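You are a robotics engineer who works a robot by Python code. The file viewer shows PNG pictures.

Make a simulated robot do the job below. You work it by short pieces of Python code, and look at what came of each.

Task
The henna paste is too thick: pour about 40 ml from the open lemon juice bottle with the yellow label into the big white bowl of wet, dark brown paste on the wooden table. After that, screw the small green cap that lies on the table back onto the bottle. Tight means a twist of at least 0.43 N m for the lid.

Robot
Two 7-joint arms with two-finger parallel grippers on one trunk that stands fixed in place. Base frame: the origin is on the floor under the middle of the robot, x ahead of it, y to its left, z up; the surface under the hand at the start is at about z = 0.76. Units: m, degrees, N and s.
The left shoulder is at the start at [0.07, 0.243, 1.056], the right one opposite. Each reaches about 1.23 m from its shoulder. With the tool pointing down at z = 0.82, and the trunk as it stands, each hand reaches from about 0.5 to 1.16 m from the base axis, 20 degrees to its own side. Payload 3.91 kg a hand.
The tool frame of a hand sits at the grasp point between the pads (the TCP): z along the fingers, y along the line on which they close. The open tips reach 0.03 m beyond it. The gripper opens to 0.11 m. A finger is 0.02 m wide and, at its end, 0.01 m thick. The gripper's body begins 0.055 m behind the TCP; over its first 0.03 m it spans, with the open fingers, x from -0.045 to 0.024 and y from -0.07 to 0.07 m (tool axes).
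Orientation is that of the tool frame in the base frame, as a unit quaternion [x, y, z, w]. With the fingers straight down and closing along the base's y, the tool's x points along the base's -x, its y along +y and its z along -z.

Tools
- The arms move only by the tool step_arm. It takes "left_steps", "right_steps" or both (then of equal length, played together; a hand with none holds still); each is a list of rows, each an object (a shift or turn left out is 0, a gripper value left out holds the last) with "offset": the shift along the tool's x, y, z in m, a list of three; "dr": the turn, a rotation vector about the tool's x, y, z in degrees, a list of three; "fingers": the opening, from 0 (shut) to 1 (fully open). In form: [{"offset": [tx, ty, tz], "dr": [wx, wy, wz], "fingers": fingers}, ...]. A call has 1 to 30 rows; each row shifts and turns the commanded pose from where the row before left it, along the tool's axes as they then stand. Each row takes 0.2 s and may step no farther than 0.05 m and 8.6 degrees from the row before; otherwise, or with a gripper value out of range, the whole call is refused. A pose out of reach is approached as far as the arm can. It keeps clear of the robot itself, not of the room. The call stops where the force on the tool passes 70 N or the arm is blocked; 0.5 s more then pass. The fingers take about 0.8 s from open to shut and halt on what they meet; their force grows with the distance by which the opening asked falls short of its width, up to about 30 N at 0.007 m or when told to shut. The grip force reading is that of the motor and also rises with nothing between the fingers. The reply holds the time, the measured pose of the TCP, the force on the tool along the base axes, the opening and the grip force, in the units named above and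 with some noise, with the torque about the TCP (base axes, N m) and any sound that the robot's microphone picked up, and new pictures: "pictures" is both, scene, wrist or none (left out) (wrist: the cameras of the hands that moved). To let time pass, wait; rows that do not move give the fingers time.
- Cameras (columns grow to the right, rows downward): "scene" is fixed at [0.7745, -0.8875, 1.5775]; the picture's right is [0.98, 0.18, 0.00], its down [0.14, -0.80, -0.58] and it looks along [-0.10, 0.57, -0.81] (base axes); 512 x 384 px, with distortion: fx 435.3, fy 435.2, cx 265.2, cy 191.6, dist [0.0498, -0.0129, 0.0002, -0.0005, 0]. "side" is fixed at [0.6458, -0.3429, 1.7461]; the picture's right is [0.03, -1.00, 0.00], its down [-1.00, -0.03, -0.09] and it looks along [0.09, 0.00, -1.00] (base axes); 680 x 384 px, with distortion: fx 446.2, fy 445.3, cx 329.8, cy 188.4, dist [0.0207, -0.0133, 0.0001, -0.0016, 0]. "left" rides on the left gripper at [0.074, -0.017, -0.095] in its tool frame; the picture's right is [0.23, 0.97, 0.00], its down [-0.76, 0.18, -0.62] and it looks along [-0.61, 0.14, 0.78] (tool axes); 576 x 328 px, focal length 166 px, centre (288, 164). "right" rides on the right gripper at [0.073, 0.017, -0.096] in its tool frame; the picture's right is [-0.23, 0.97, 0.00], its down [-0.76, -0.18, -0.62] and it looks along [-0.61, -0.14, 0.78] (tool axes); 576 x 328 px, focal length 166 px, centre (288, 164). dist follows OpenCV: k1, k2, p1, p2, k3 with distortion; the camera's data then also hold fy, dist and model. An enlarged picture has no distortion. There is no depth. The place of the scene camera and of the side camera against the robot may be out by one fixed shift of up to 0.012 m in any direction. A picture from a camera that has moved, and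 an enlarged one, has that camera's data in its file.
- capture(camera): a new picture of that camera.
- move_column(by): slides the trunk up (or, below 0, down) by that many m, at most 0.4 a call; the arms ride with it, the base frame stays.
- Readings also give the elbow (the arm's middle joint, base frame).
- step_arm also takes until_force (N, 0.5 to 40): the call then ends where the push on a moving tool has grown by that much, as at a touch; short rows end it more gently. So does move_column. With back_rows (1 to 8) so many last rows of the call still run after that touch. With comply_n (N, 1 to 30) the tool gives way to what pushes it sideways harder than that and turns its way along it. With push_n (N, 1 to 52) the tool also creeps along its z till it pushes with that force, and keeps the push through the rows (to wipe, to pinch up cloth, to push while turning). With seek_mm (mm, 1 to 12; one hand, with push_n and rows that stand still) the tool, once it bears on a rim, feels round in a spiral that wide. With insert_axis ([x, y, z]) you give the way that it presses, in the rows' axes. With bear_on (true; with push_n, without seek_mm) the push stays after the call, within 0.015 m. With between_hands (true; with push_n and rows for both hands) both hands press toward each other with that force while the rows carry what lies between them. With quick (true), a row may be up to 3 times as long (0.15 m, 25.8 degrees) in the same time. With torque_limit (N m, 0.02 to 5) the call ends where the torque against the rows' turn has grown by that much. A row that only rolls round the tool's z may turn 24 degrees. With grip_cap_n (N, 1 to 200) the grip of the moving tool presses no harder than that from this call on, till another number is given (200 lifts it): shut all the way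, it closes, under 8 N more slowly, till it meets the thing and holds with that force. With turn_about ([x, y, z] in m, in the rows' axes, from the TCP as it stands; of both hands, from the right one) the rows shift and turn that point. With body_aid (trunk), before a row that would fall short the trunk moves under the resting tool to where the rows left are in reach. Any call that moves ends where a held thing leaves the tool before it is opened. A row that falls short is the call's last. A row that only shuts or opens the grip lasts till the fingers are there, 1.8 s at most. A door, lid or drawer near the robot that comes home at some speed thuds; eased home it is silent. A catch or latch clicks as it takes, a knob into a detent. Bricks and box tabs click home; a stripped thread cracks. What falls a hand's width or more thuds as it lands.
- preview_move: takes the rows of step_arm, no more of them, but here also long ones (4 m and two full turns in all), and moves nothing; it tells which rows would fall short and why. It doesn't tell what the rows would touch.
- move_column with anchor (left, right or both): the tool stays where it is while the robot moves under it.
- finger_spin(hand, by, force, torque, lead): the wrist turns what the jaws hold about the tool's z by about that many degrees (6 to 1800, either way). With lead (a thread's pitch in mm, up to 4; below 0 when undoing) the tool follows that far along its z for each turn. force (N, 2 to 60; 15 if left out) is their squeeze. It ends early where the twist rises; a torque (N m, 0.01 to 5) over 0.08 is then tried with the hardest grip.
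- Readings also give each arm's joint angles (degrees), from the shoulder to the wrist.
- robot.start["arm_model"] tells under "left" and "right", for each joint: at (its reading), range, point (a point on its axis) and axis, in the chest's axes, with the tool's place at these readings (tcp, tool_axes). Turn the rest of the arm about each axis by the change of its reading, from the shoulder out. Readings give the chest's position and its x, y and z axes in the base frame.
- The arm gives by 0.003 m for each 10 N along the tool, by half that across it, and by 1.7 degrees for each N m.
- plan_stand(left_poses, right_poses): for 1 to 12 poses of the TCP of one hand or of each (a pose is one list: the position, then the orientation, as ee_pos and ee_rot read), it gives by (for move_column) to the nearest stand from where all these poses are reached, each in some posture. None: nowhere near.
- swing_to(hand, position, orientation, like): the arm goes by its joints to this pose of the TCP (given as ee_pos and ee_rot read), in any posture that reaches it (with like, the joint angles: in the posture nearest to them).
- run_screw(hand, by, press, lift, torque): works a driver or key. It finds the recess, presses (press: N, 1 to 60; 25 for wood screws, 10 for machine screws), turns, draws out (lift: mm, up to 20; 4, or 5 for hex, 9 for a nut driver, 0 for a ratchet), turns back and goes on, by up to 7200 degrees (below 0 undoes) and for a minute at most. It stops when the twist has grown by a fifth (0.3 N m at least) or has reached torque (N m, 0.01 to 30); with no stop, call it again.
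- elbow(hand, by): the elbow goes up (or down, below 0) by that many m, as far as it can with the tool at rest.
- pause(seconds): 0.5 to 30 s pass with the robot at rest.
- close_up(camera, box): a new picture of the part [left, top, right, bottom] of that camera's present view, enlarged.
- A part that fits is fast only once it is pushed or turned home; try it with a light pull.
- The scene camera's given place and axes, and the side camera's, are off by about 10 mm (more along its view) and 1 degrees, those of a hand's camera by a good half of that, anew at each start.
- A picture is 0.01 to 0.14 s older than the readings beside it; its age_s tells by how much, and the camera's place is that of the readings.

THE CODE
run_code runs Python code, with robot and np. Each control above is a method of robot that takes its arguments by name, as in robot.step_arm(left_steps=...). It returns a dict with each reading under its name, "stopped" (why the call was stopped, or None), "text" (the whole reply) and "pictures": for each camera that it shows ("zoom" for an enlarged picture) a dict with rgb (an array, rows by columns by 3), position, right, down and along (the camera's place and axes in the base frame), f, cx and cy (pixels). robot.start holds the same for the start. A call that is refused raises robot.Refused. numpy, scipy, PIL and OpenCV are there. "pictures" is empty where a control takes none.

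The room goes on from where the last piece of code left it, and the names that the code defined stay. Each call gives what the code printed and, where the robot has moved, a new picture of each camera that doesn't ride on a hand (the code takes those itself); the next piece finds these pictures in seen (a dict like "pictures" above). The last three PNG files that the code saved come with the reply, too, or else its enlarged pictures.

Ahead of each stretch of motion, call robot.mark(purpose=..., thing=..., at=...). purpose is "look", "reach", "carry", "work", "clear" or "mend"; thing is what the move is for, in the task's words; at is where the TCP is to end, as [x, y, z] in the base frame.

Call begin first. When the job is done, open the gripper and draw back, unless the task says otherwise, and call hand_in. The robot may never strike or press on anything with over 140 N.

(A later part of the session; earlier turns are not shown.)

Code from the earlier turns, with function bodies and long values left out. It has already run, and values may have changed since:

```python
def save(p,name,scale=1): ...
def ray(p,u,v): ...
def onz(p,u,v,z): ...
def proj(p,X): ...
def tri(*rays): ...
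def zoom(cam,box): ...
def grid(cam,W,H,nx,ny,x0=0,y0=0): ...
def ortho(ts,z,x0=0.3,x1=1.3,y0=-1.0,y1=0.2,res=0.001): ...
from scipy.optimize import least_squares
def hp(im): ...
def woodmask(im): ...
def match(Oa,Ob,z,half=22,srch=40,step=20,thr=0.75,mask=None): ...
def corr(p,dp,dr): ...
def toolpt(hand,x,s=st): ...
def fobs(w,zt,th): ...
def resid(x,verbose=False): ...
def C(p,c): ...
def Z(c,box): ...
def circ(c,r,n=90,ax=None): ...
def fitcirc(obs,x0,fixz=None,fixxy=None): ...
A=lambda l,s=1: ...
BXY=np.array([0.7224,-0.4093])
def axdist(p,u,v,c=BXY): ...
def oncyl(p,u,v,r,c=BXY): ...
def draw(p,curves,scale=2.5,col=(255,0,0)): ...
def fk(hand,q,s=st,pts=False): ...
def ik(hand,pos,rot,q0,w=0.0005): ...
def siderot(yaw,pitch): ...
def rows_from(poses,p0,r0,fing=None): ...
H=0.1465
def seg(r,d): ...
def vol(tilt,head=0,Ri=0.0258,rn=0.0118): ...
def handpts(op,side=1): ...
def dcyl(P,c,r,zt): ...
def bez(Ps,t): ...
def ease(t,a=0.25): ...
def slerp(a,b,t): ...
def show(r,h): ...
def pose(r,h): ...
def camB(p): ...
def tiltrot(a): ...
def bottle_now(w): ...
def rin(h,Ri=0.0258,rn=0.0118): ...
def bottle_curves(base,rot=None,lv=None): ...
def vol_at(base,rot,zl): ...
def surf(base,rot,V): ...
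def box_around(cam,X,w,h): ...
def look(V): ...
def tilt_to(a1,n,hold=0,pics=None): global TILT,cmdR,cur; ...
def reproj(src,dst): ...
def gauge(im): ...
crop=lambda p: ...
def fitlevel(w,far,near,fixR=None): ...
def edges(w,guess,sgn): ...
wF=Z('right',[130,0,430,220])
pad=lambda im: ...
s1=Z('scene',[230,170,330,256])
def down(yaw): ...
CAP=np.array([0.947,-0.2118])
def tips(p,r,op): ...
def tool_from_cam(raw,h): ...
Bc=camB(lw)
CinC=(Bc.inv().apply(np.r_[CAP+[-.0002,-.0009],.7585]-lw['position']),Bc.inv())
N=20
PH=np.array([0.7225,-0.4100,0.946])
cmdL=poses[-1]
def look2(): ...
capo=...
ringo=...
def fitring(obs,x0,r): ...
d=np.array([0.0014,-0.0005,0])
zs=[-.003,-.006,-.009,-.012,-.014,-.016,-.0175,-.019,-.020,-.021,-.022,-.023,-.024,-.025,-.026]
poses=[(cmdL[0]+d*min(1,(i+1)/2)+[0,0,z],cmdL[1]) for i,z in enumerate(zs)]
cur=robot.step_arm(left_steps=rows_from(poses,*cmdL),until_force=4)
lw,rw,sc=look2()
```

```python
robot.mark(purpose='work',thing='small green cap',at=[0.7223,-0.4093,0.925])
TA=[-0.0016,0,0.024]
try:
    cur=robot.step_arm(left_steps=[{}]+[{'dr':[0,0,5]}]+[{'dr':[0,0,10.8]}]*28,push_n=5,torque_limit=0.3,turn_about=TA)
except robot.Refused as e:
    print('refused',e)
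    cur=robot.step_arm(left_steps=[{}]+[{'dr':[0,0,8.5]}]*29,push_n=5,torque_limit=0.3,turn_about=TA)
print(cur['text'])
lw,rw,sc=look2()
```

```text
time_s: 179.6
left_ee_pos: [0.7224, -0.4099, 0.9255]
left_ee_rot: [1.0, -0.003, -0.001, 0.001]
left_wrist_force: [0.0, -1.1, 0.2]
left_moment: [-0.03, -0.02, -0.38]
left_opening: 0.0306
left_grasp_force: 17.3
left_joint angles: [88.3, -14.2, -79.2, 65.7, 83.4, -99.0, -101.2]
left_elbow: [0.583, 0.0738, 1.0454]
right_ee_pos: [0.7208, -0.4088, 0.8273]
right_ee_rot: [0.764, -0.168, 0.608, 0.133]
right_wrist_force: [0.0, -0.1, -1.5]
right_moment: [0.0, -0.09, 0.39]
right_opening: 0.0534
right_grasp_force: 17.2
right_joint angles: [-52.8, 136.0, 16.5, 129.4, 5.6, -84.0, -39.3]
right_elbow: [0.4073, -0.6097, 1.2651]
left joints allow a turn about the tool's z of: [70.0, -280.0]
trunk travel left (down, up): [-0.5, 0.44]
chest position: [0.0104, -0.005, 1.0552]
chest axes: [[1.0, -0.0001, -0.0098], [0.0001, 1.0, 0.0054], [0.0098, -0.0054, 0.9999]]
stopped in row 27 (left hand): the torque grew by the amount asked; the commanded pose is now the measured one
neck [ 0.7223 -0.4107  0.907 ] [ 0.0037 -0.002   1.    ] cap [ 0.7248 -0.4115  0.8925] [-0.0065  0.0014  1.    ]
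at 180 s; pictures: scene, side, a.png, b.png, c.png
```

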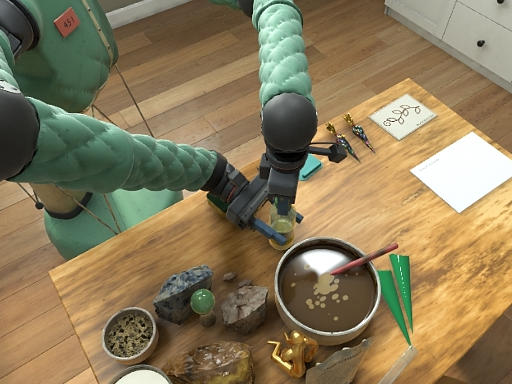

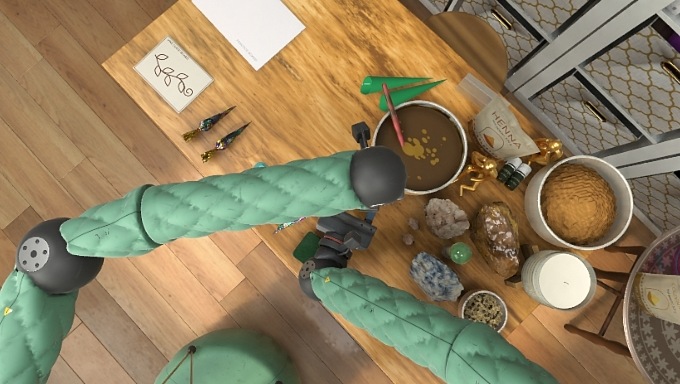

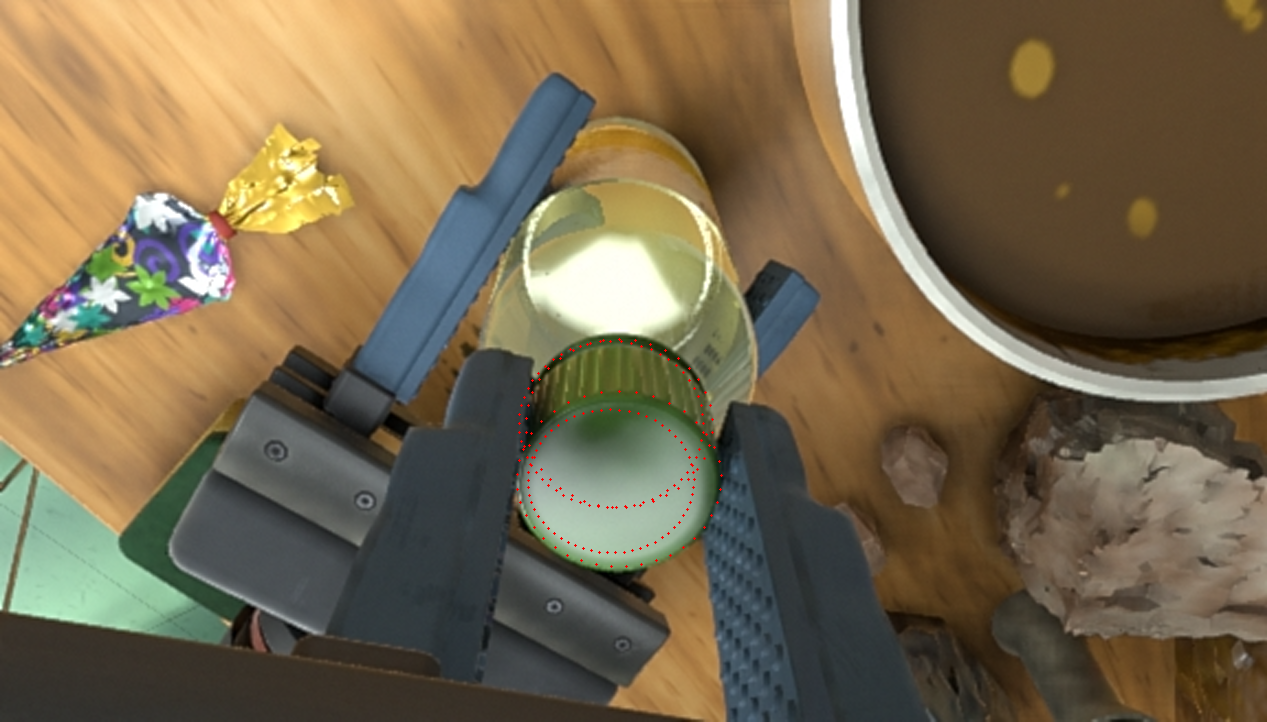

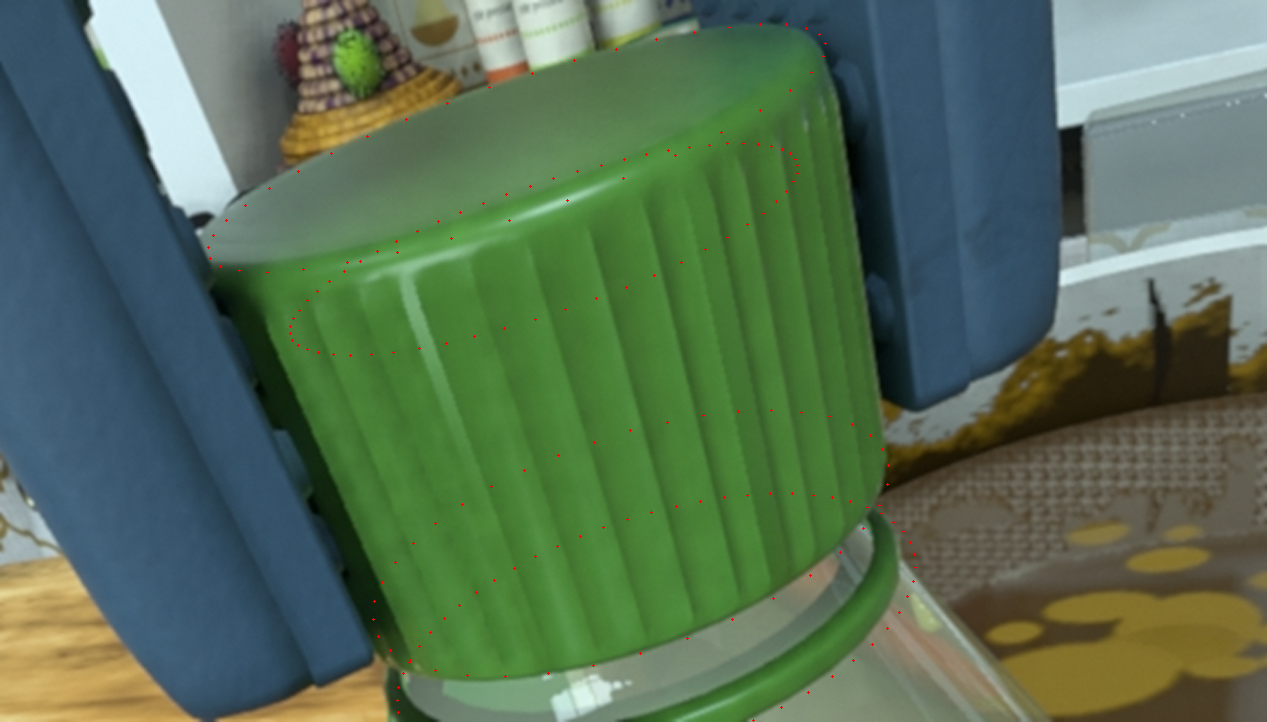

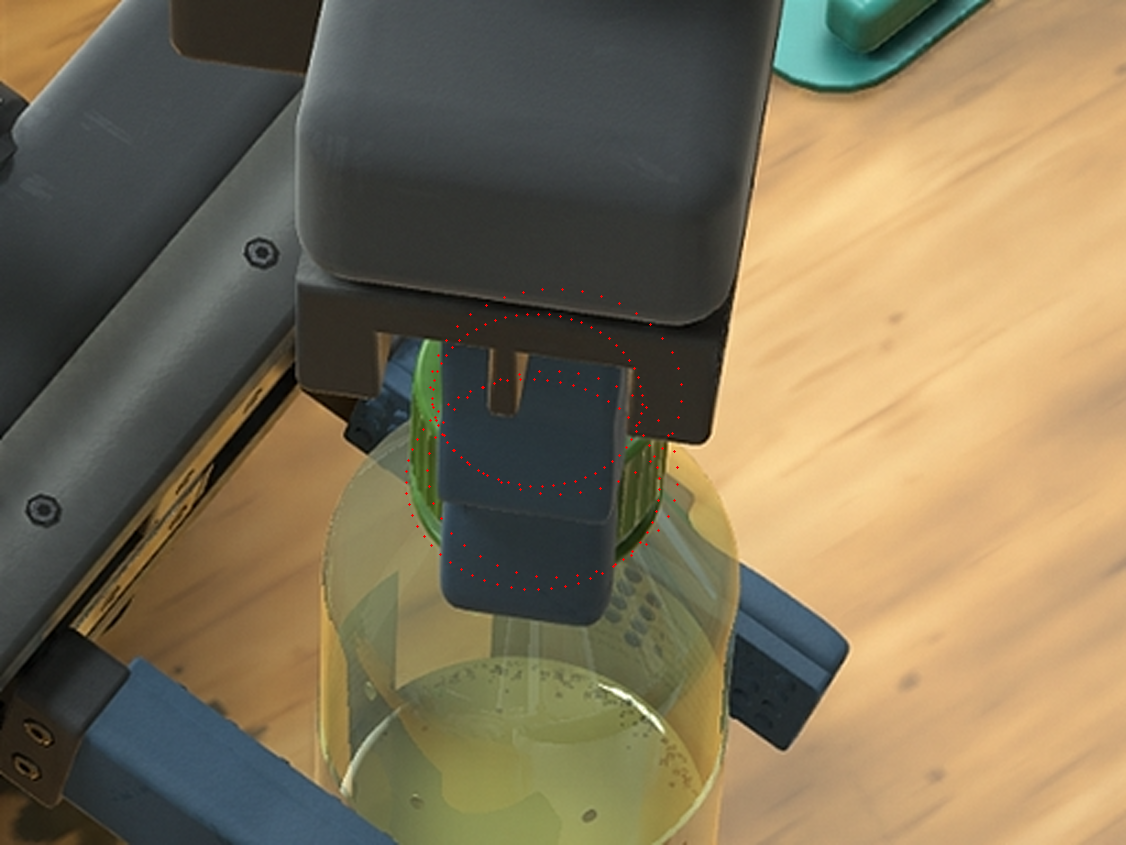

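```python
rw_prev,sc_prev=rw,sc
cur=robot.step_arm(left_steps=[{'fingers':0.0,'dr':[0,0,0.5]}]+[{'dr':[0,0,1.5]}]*12,grip_cap_n=30,torque_limit=0.15,turn_about=TA);print(cur['text'])
lw,rw,sc=look2()
```

```text
time_s: 180.8
left_ee_pos: [0.7222, -0.4096, 0.9258]
left_ee_rot: [1.0, -0.016, -0.001, 0.004]
left_wrist_force: [0.0, -1.9, 0.2]
left_moment: [-0.1, -0.02, -0.16]
left_opening: 0.0304
left_grasp_force: 29.3
left_joint angles: [88.2, -14.1, -79.0, 65.9, 83.3, -99.0, -102.5]
left_elbow: [0.5839, 0.0774, 1.0468]
right_ee_pos: [0.7208, -0.409, 0.827]
right_ee_rot: [0.762, -0.176, 0.607, 0.143]
right_wrist_force: [-1.1, 1.5, -1.0]
right_moment: [-0.1, 0.0, 0.15]
right_opening: 0.0534
right_grasp_force: 17.4
right_joint angles: [-53.2, 136.3, 17.0, 129.2, 7.1, -85.2, -39.3]
right_elbow: [0.41, -0.6081, 1.2688]
left joints allow a turn about the tool's z of: [60.0, -280.0]
trunk travel left (down, up): [-0.5, 0.44]
chest position: [0.0105, -0.0048, 1.0553]
chest axes: [[1.0, -0.0001, -0.0099], [0.0001, 1.0, 0.0052], [0.0099, -0.0052, 0.9999]]
stopped in row 5 (left hand): the torque grew by the amount asked; the commanded pose is now the measured one
neck [ 0.723  -0.4097  0.9058] [0.0043 0.0021 1.    ] cap [ 0.7235 -0.4104  0.8924] [-0.0068  0.0067  1.    ]
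at 181 s; pictures: scene, side, a.png, b.png, c.png
```

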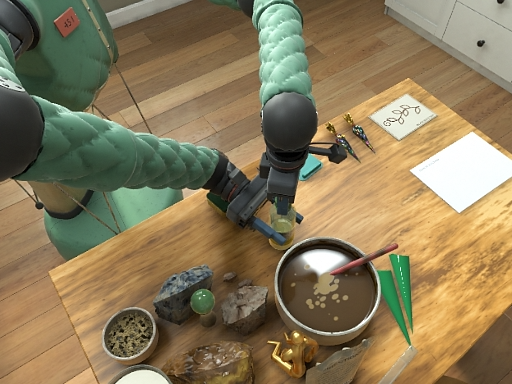

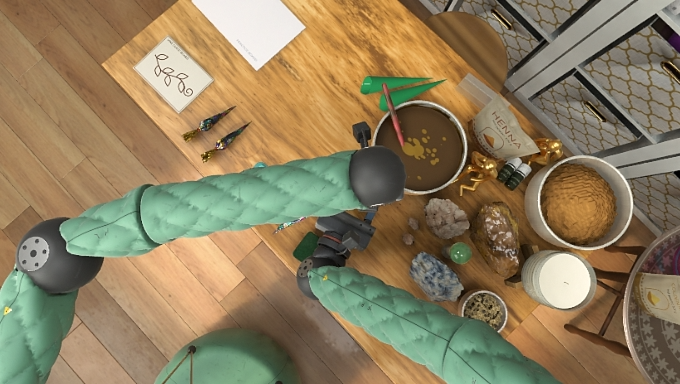

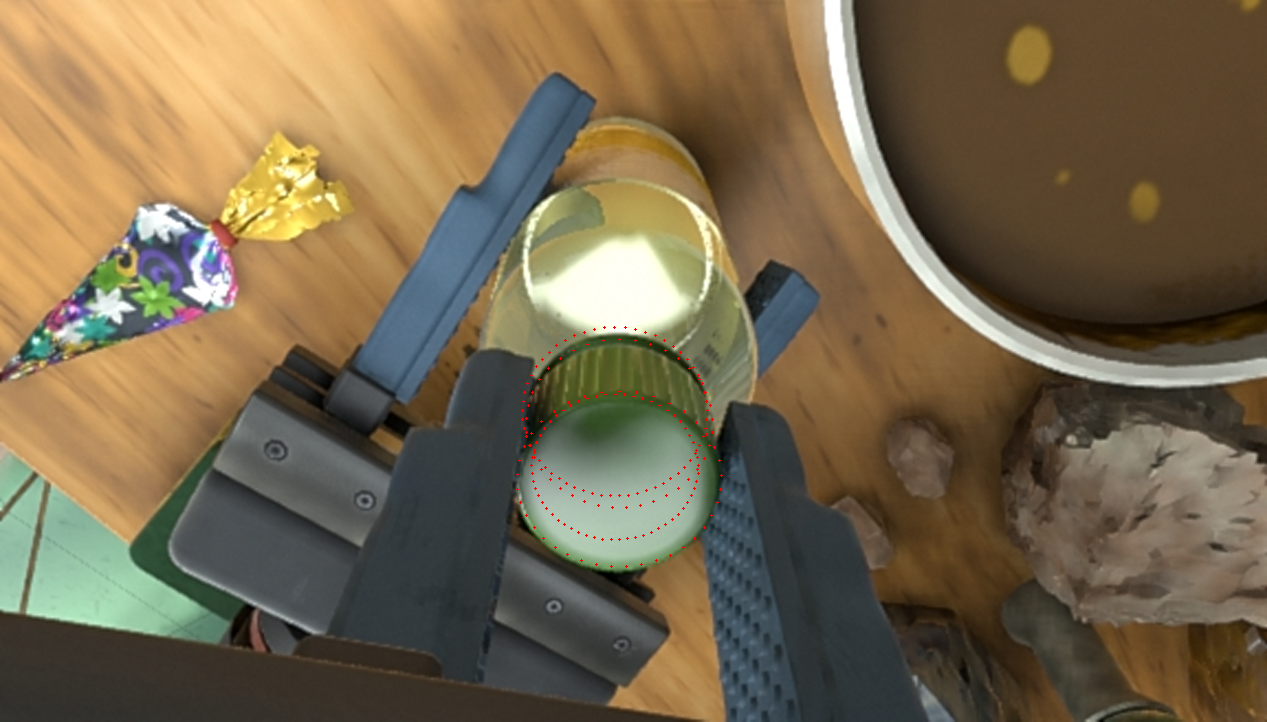

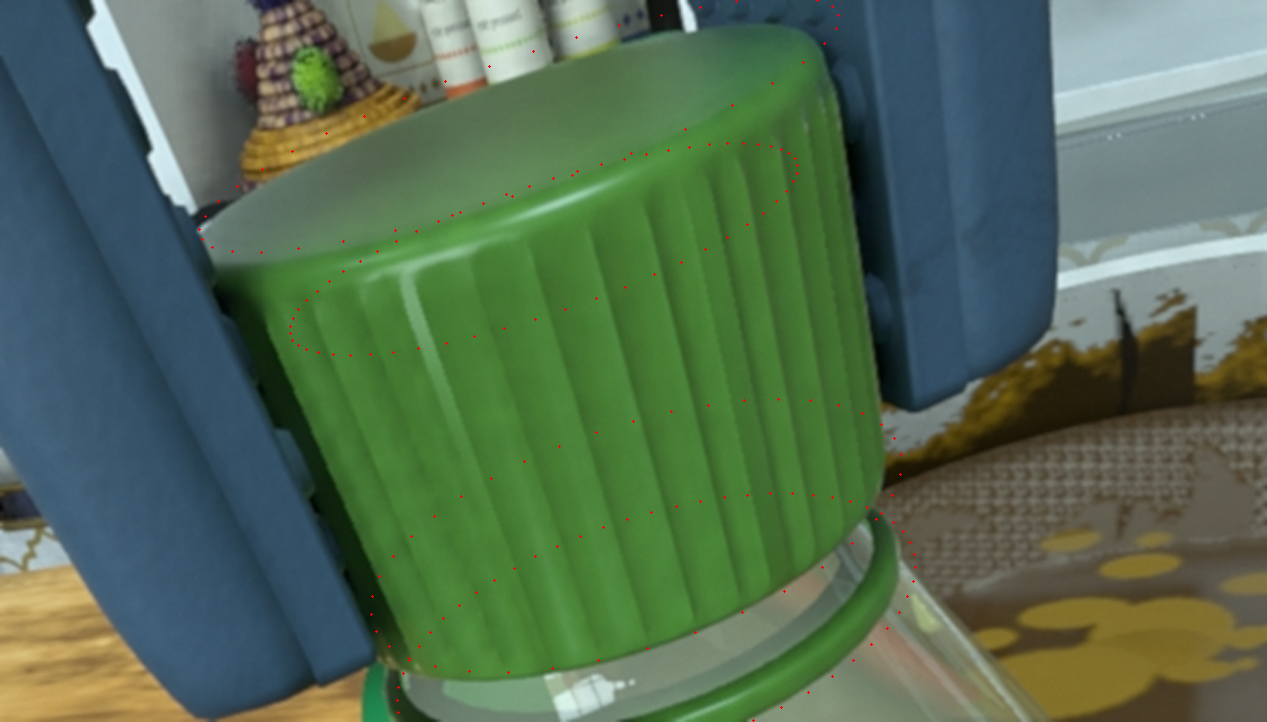

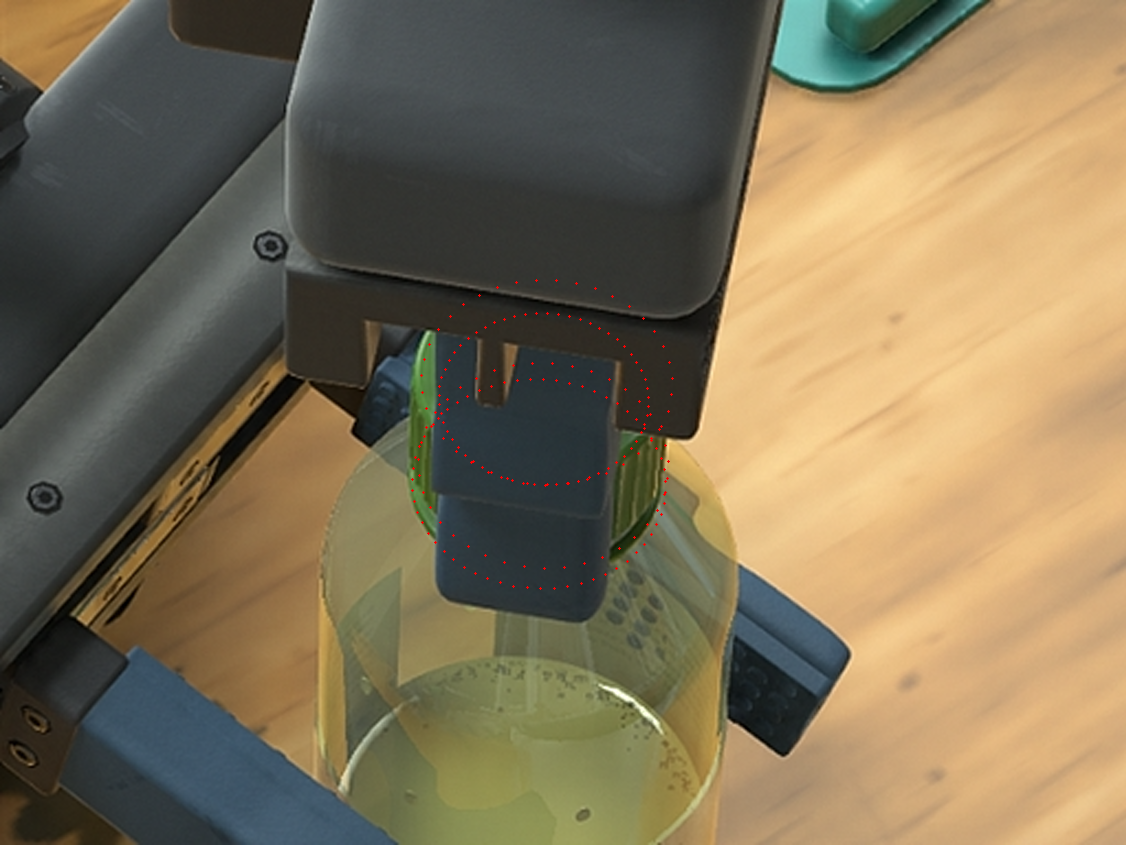

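```python
def tw(c): return (c['left_moment'][2]-c['right_moment'][2])/2
def yaws(c):
    a=pose(c,'left')[1].apply([1,0,0]);b=pose(c,'right')[1].apply([0,0,1]);return np.degrees([np.arctan2(a[1],a[0]),np.arctan2(b[1],b[0])])
cur=robot.step_arm(left_steps=[{'dr':[0,0,1.0]}]*4,torque_limit=0.85,turn_about=TA)
print(cur['stopped'],cur['left_moment'],cur['right_moment'],tw(cur),yaws(cur),cur['left_wrist_force'])
rw=Z('right',[190,0,350,90]);save(np.vstack([rw_prev['rgb'],rw['rgb']]),'a.png',2)
```

```text
None [-0.03, 0.03, 0.46] [-0.08, 0.02, -0.46] 0.46 [ -4.8162 -26.8798] [1.2, -1.6, -0.9]
at 182 s; pictures: scene, side, a.png
```

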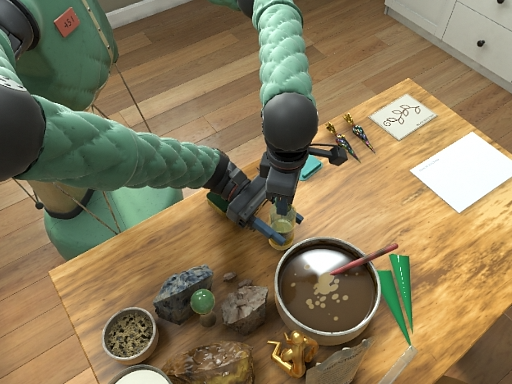

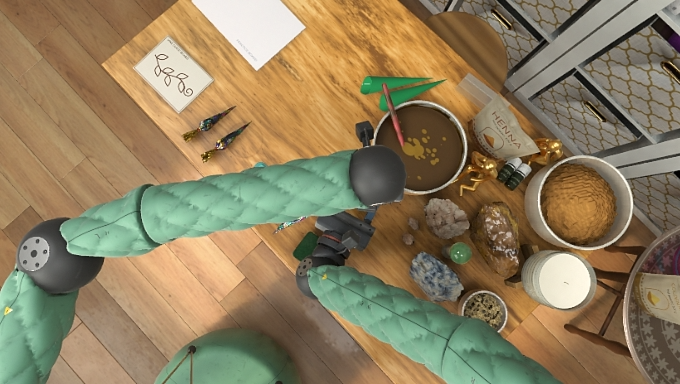

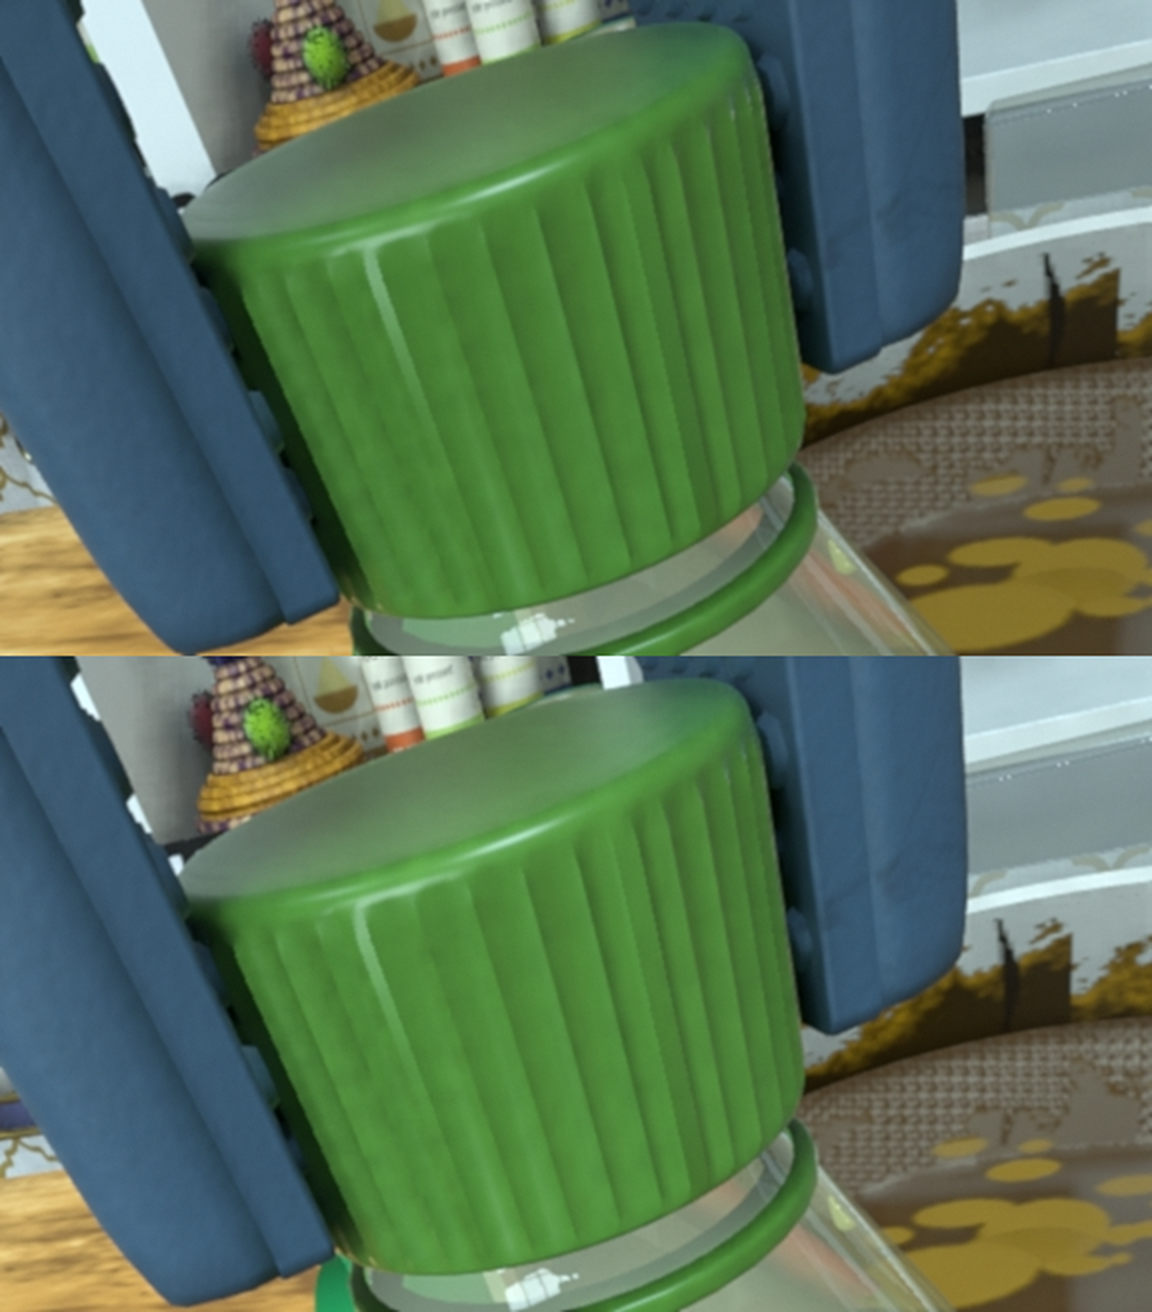

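```python
rw_prev=rw
cur=robot.step_arm(left_steps=[{'dr':[0,0,1.0]}]*4,torque_limit=0.3,turn_about=TA)
print(cur['stopped'],cur['left_moment'],cur['right_moment'],tw(cur),yaws(cur),cur['left_wrist_force']);print([k for k in cur if 'sound' in k],cur['text'][-200:])
rw=Z('right',[190,0,350,90]);save(np.vstack([rw_prev['rgb'],rw['rgb']]),'a.png',2)
```

```text
None [-0.05, -0.01, 0.5] [-0.08, 0.04, -0.52] 0.51 [ -9.1755 -26.2693] [-0.5, -0.4, -0.9]
[] the tool's z of: [60.0, -290.0]
trunk travel left (down, up): [-0.5, 0.44]
chest position: [0.0105, -0.0048, 1.0553]
chest axes: [[1.0, 0.0001, -0.0099], [0.0, 1.0, 0.0052], [0.0099, -0.0052, 0.9999]]
at 183 s; pictures: scene, side, a.png
```

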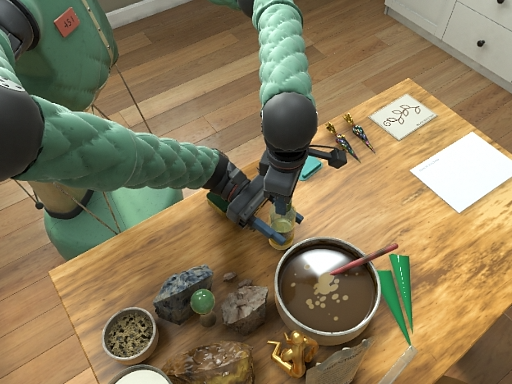

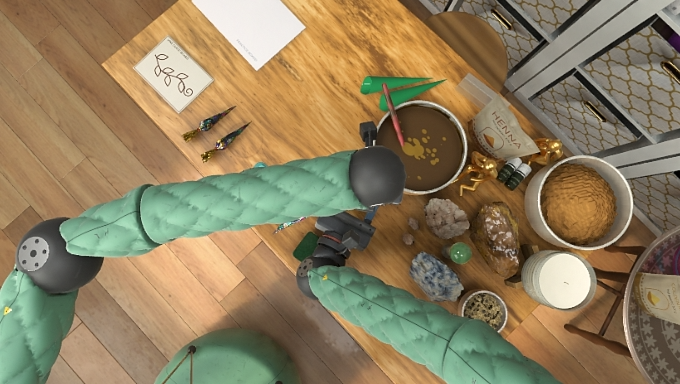

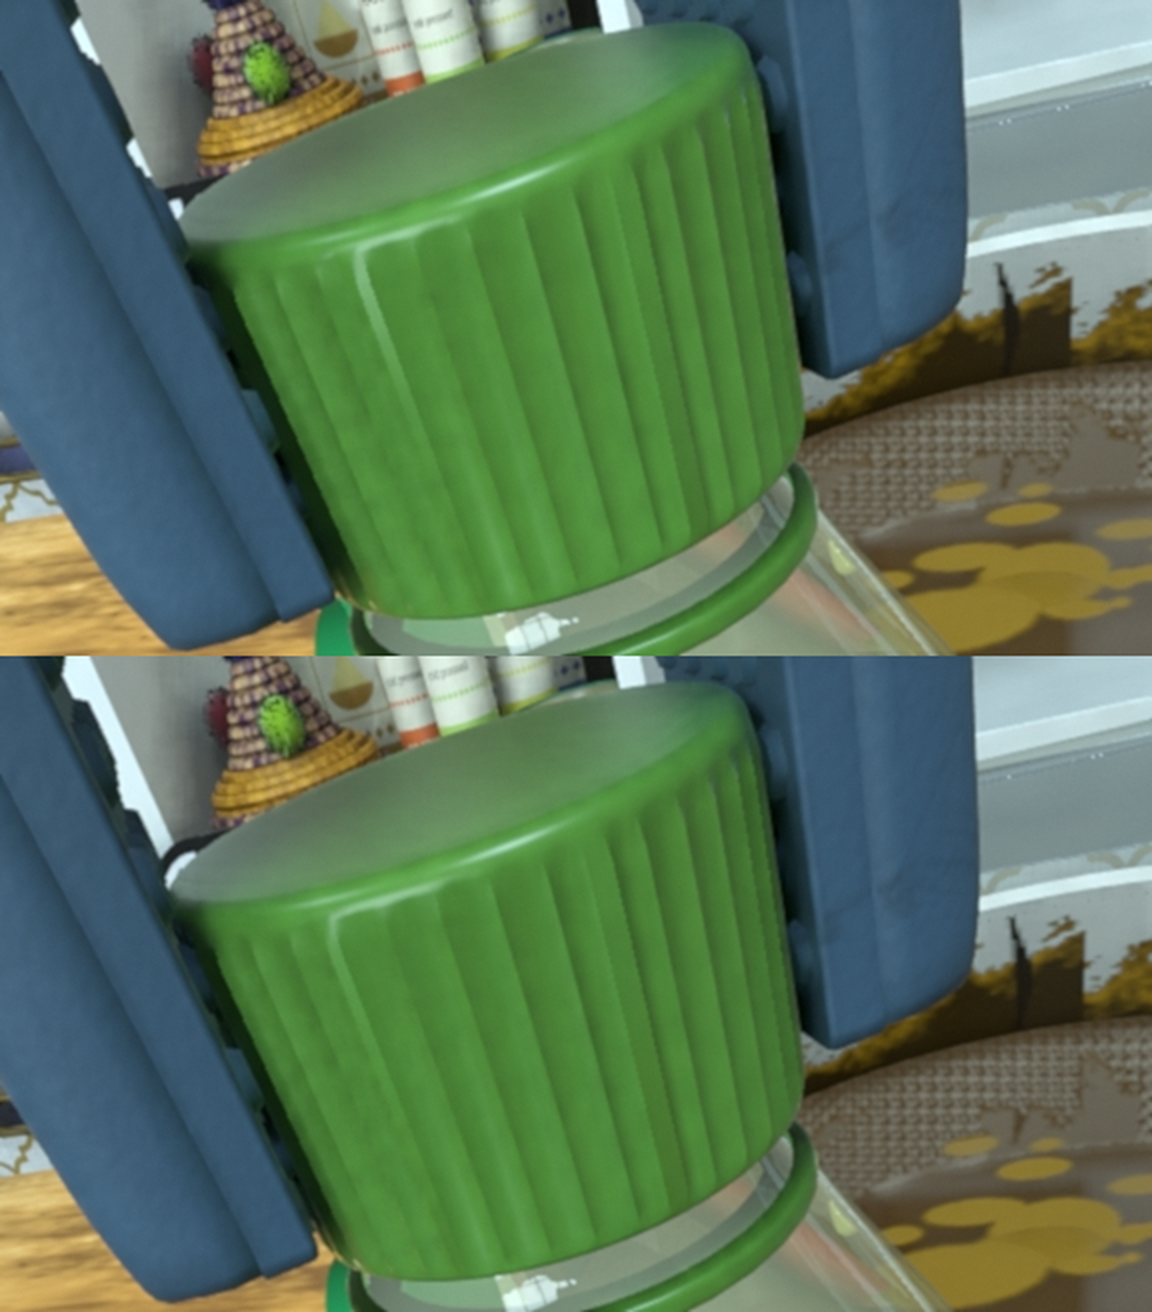

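```python
cur=robot.step_arm(left_steps=[{'dr':[0,0,1.2]}]*4,torque_limit=0.3,turn_about=TA)
print(cur['stopped'],cur['left_moment'],cur['right_moment'],tw(cur),yaws(cur),cur['left_wrist_force']);print(cur['text'])
```

```text
None [0.04, 0.29, 0.27] [0.0, 0.02, -0.27] 0.27 [-14.8185 -25.9976] [-2.7, 0.7, -2.0]
time_s: 184.2
left_ee_pos: [0.7232, -0.4093, 0.9265]
left_ee_rot: [0.992, -0.129, -0.003, 0.0]
left_wrist_force: [-2.7, 0.7, -2.0]
left_moment: [0.04, 0.29, 0.27]
left_opening: 0.0304
left_grasp_force: 28.9
left_joint angles: [88.2, -14.3, -79.1, 65.8, 83.5, -99.3, -115.4]
left_elbow: [0.5852, 0.0751, 1.0474]
right_ee_pos: [0.7222, -0.4089, 0.8257]
right_ee_rot: [0.763, -0.176, 0.606, 0.14]
right_wrist_force: [2.9, 0.3, -0.7]
right_moment: [0.0, 0.02, -0.27]
right_opening: 0.0523
right_grasp_force: 17.2
right_joint angles: [-53.1, 136.3, 17.1, 129.1, 7.1, -84.8, -39.4]
right_elbow: [0.4118, -0.6123, 1.2664]
left joints allow a turn about the tool's z of: [50.0, -290.0]
trunk travel left (down, up): [-0.5, 0.44]
chest position: [0.0106, -0.0048, 1.0553]
chest axes: [[1.0, 0.0001, -0.01], [0.0, 1.0, 0.0052], [0.01, -0.0052, 0.9999]]
at 184 s; pictures: scene, side
```

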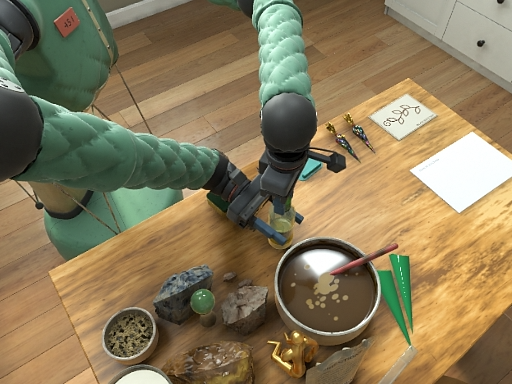

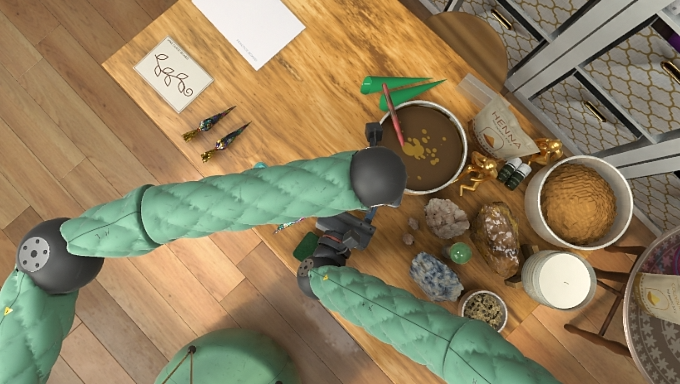

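```python
rw_prev=rw;lw_prev=lw;sc_prev=sc
rw=Z('right',[190,0,350,90]);save(np.vstack([rw_prev['rgb'],rw['rgb']]),'a.png',2)
wG=Z('right',[130,0,430,220]);save(np.vstack([wF['rgb'],wG['rgb']]),'b.png',2.2)
s3=Z('scene',[230,170,330,256]);save(np.hstack([s1['rgb'][100:384,150:400],s3['rgb'][100:384,150:400]]),'c.png',3.2)
```

```text
at 184 s; pictures: a.png, b.png, c.png
```

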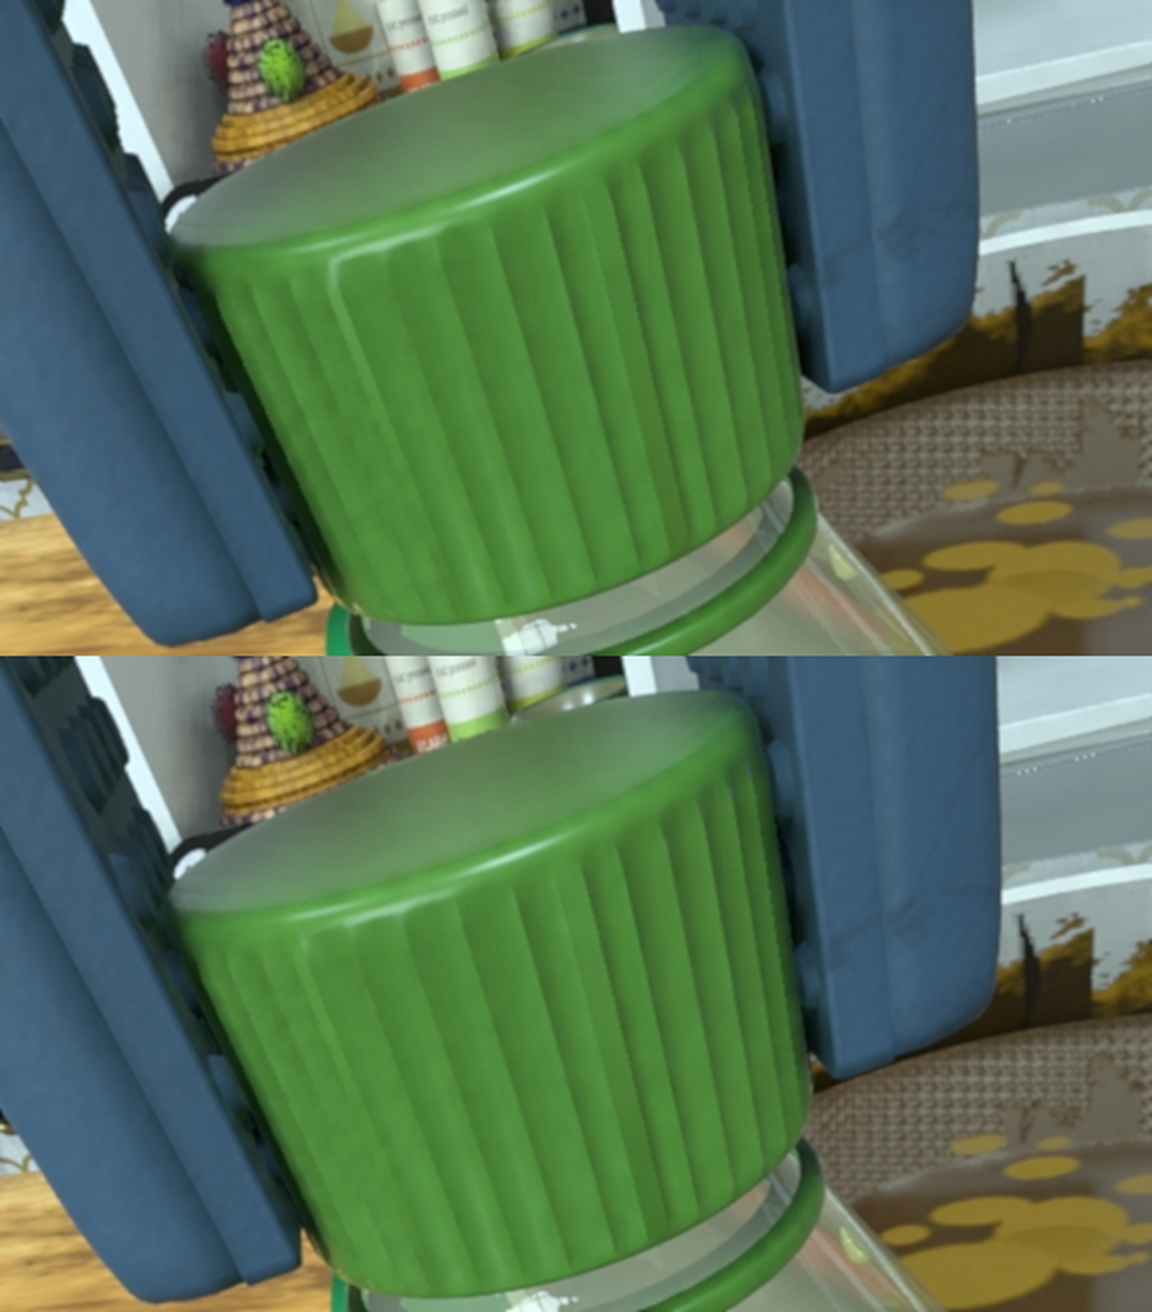

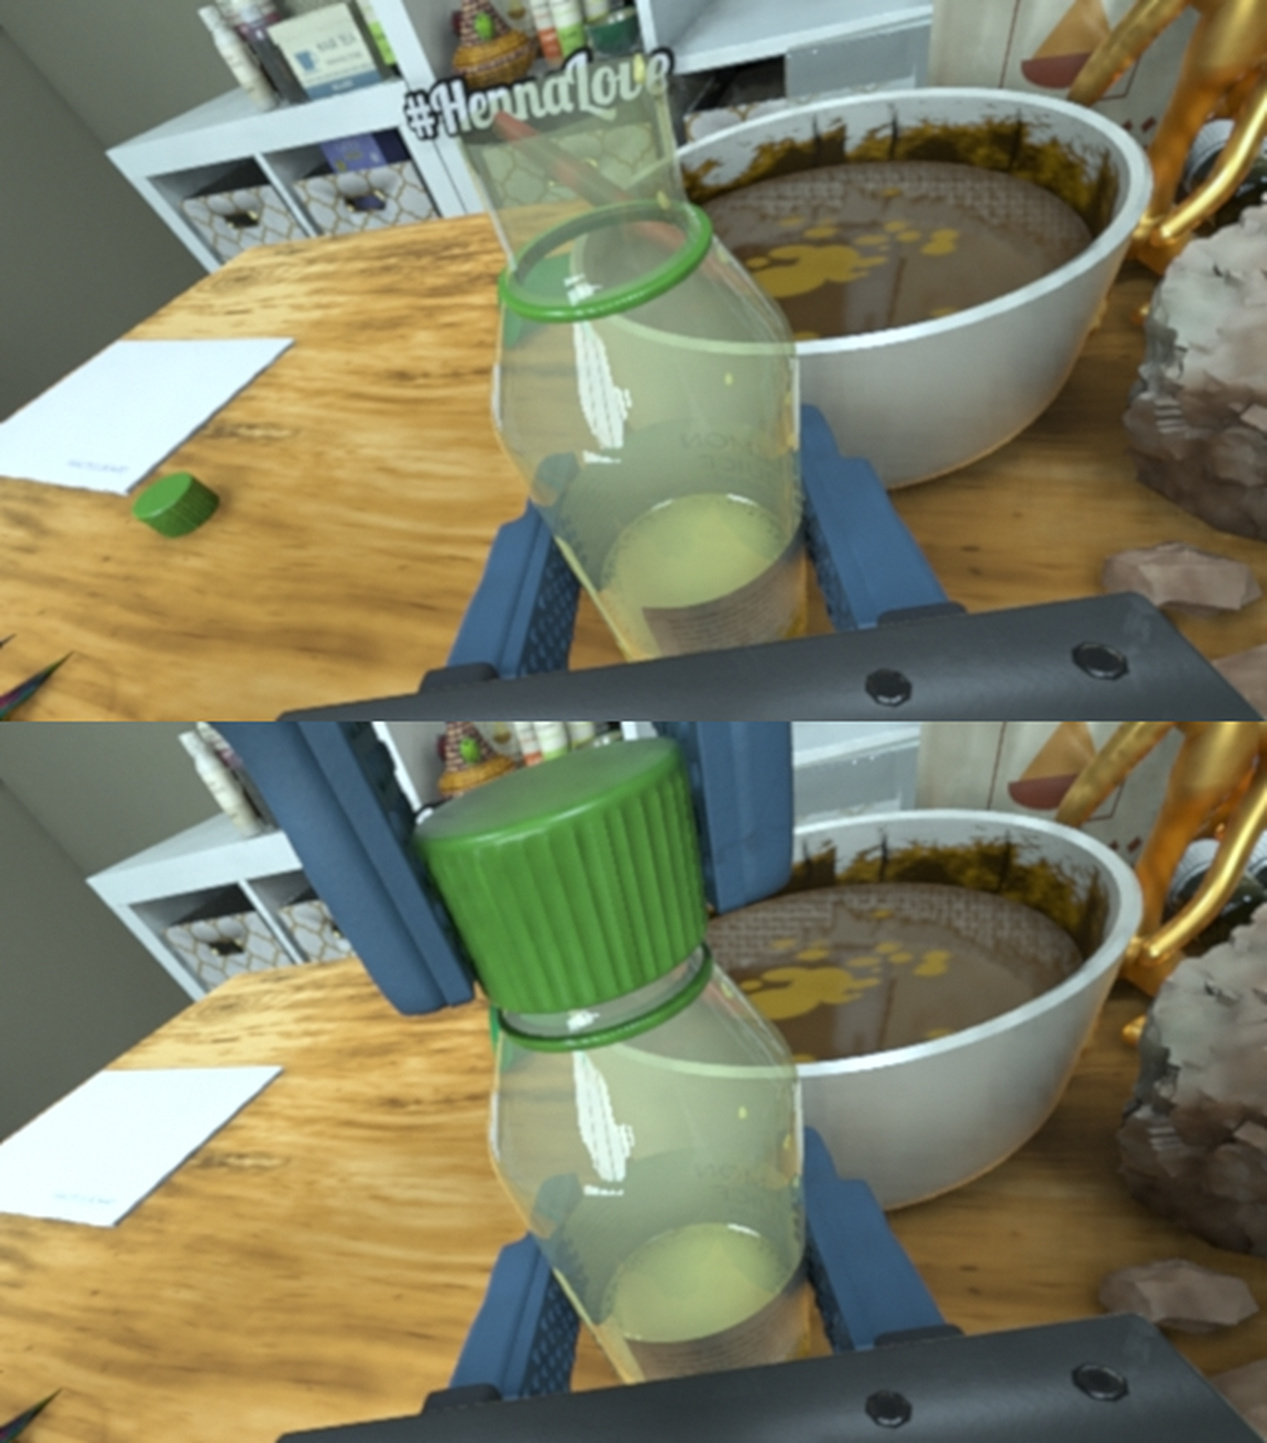

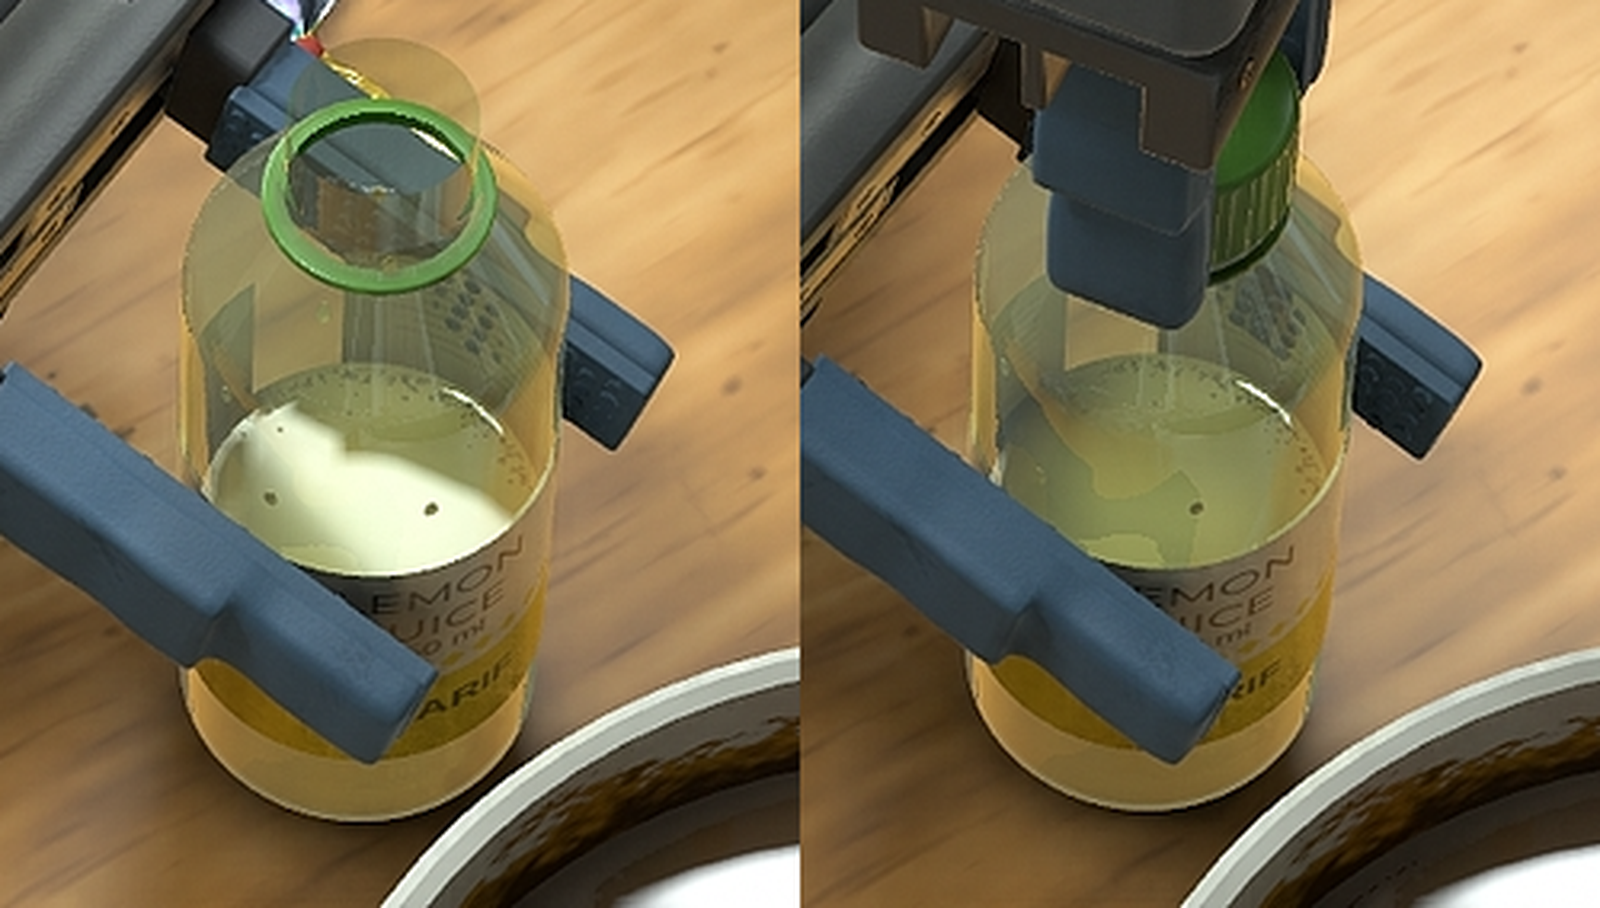

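```python
robot.mark(purpose='work',thing='small green cap',at=[0.7228,-0.4093,0.926])
cur=robot.step_arm(right_steps=[{'fingers':0.0}],grip_cap_n=28);print(cur['right_grasp_force'],cur['right_opening'],tw(cur))
wG=Z('right',[130,0,430,220])
cur=robot.step_arm(left_steps=[{'dr':[0,0,1.0],'offset':[0,0,0.0002]}]*4,torque_limit=0.5,turn_about=TA)
print(cur['stopped'],cur['left_moment'],cur['right_moment'],tw(cur),yaws(cur));print(cur['text'])
wH=Z('right',[130,0,430,220]);save(np.hstack([wG['rgb'][:,150:400],wH['rgb'][:,150:400]]),'b.png',3.2)
```

```text
29.6 0.0523 0.265
None [0.05, 0.28, 0.6] [-0.06, -0.01, -0.56] 0.5800000000000001 [-18.059  -26.6124]
time_s: 185.8
left_ee_pos: [0.7234, -0.4096, 0.9264]
left_ee_rot: [0.988, -0.157, -0.002, 0.003]
left_wrist_force: [-2.9, -0.7, 3.8]
left_moment: [0.05, 0.28, 0.6]
left_opening: 0.0304
left_grasp_force: 29.4
left_joint angles: [88.1, -14.2, -79.0, 65.7, 83.4, -99.1, -118.7]
left_elbow: [0.5852, 0.0751, 1.0474]
right_ee_pos: [0.7217, -0.4091, 0.8259]
right_ee_rot: [0.763, -0.179, 0.604, 0.144]
right_wrist_force: [2.4, 3.1, -1.5]
right_moment: [-0.06, -0.01, -0.56]
right_opening: 0.0519
right_grasp_force: 28.7
right_joint angles: [-53.2, 136.4, 17.2, 129.1, 7.6, -85.1, -39.4]
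right_elbow: [0.4075, -0.6073, 1.2669]
left joints allow a turn about the tool's z of: [50.0, -300.0]
trunk travel left (down, up): [-0.5, 0.44]
chest position: [0.0101, -0.0046, 1.0554]
chest axes: [[1.0, 0.0, -0.0095], [0.0, 1.0, 0.005], [0.0095, -0.005, 0.9999]]
at 186 s; pictures: scene, side, b.png
```

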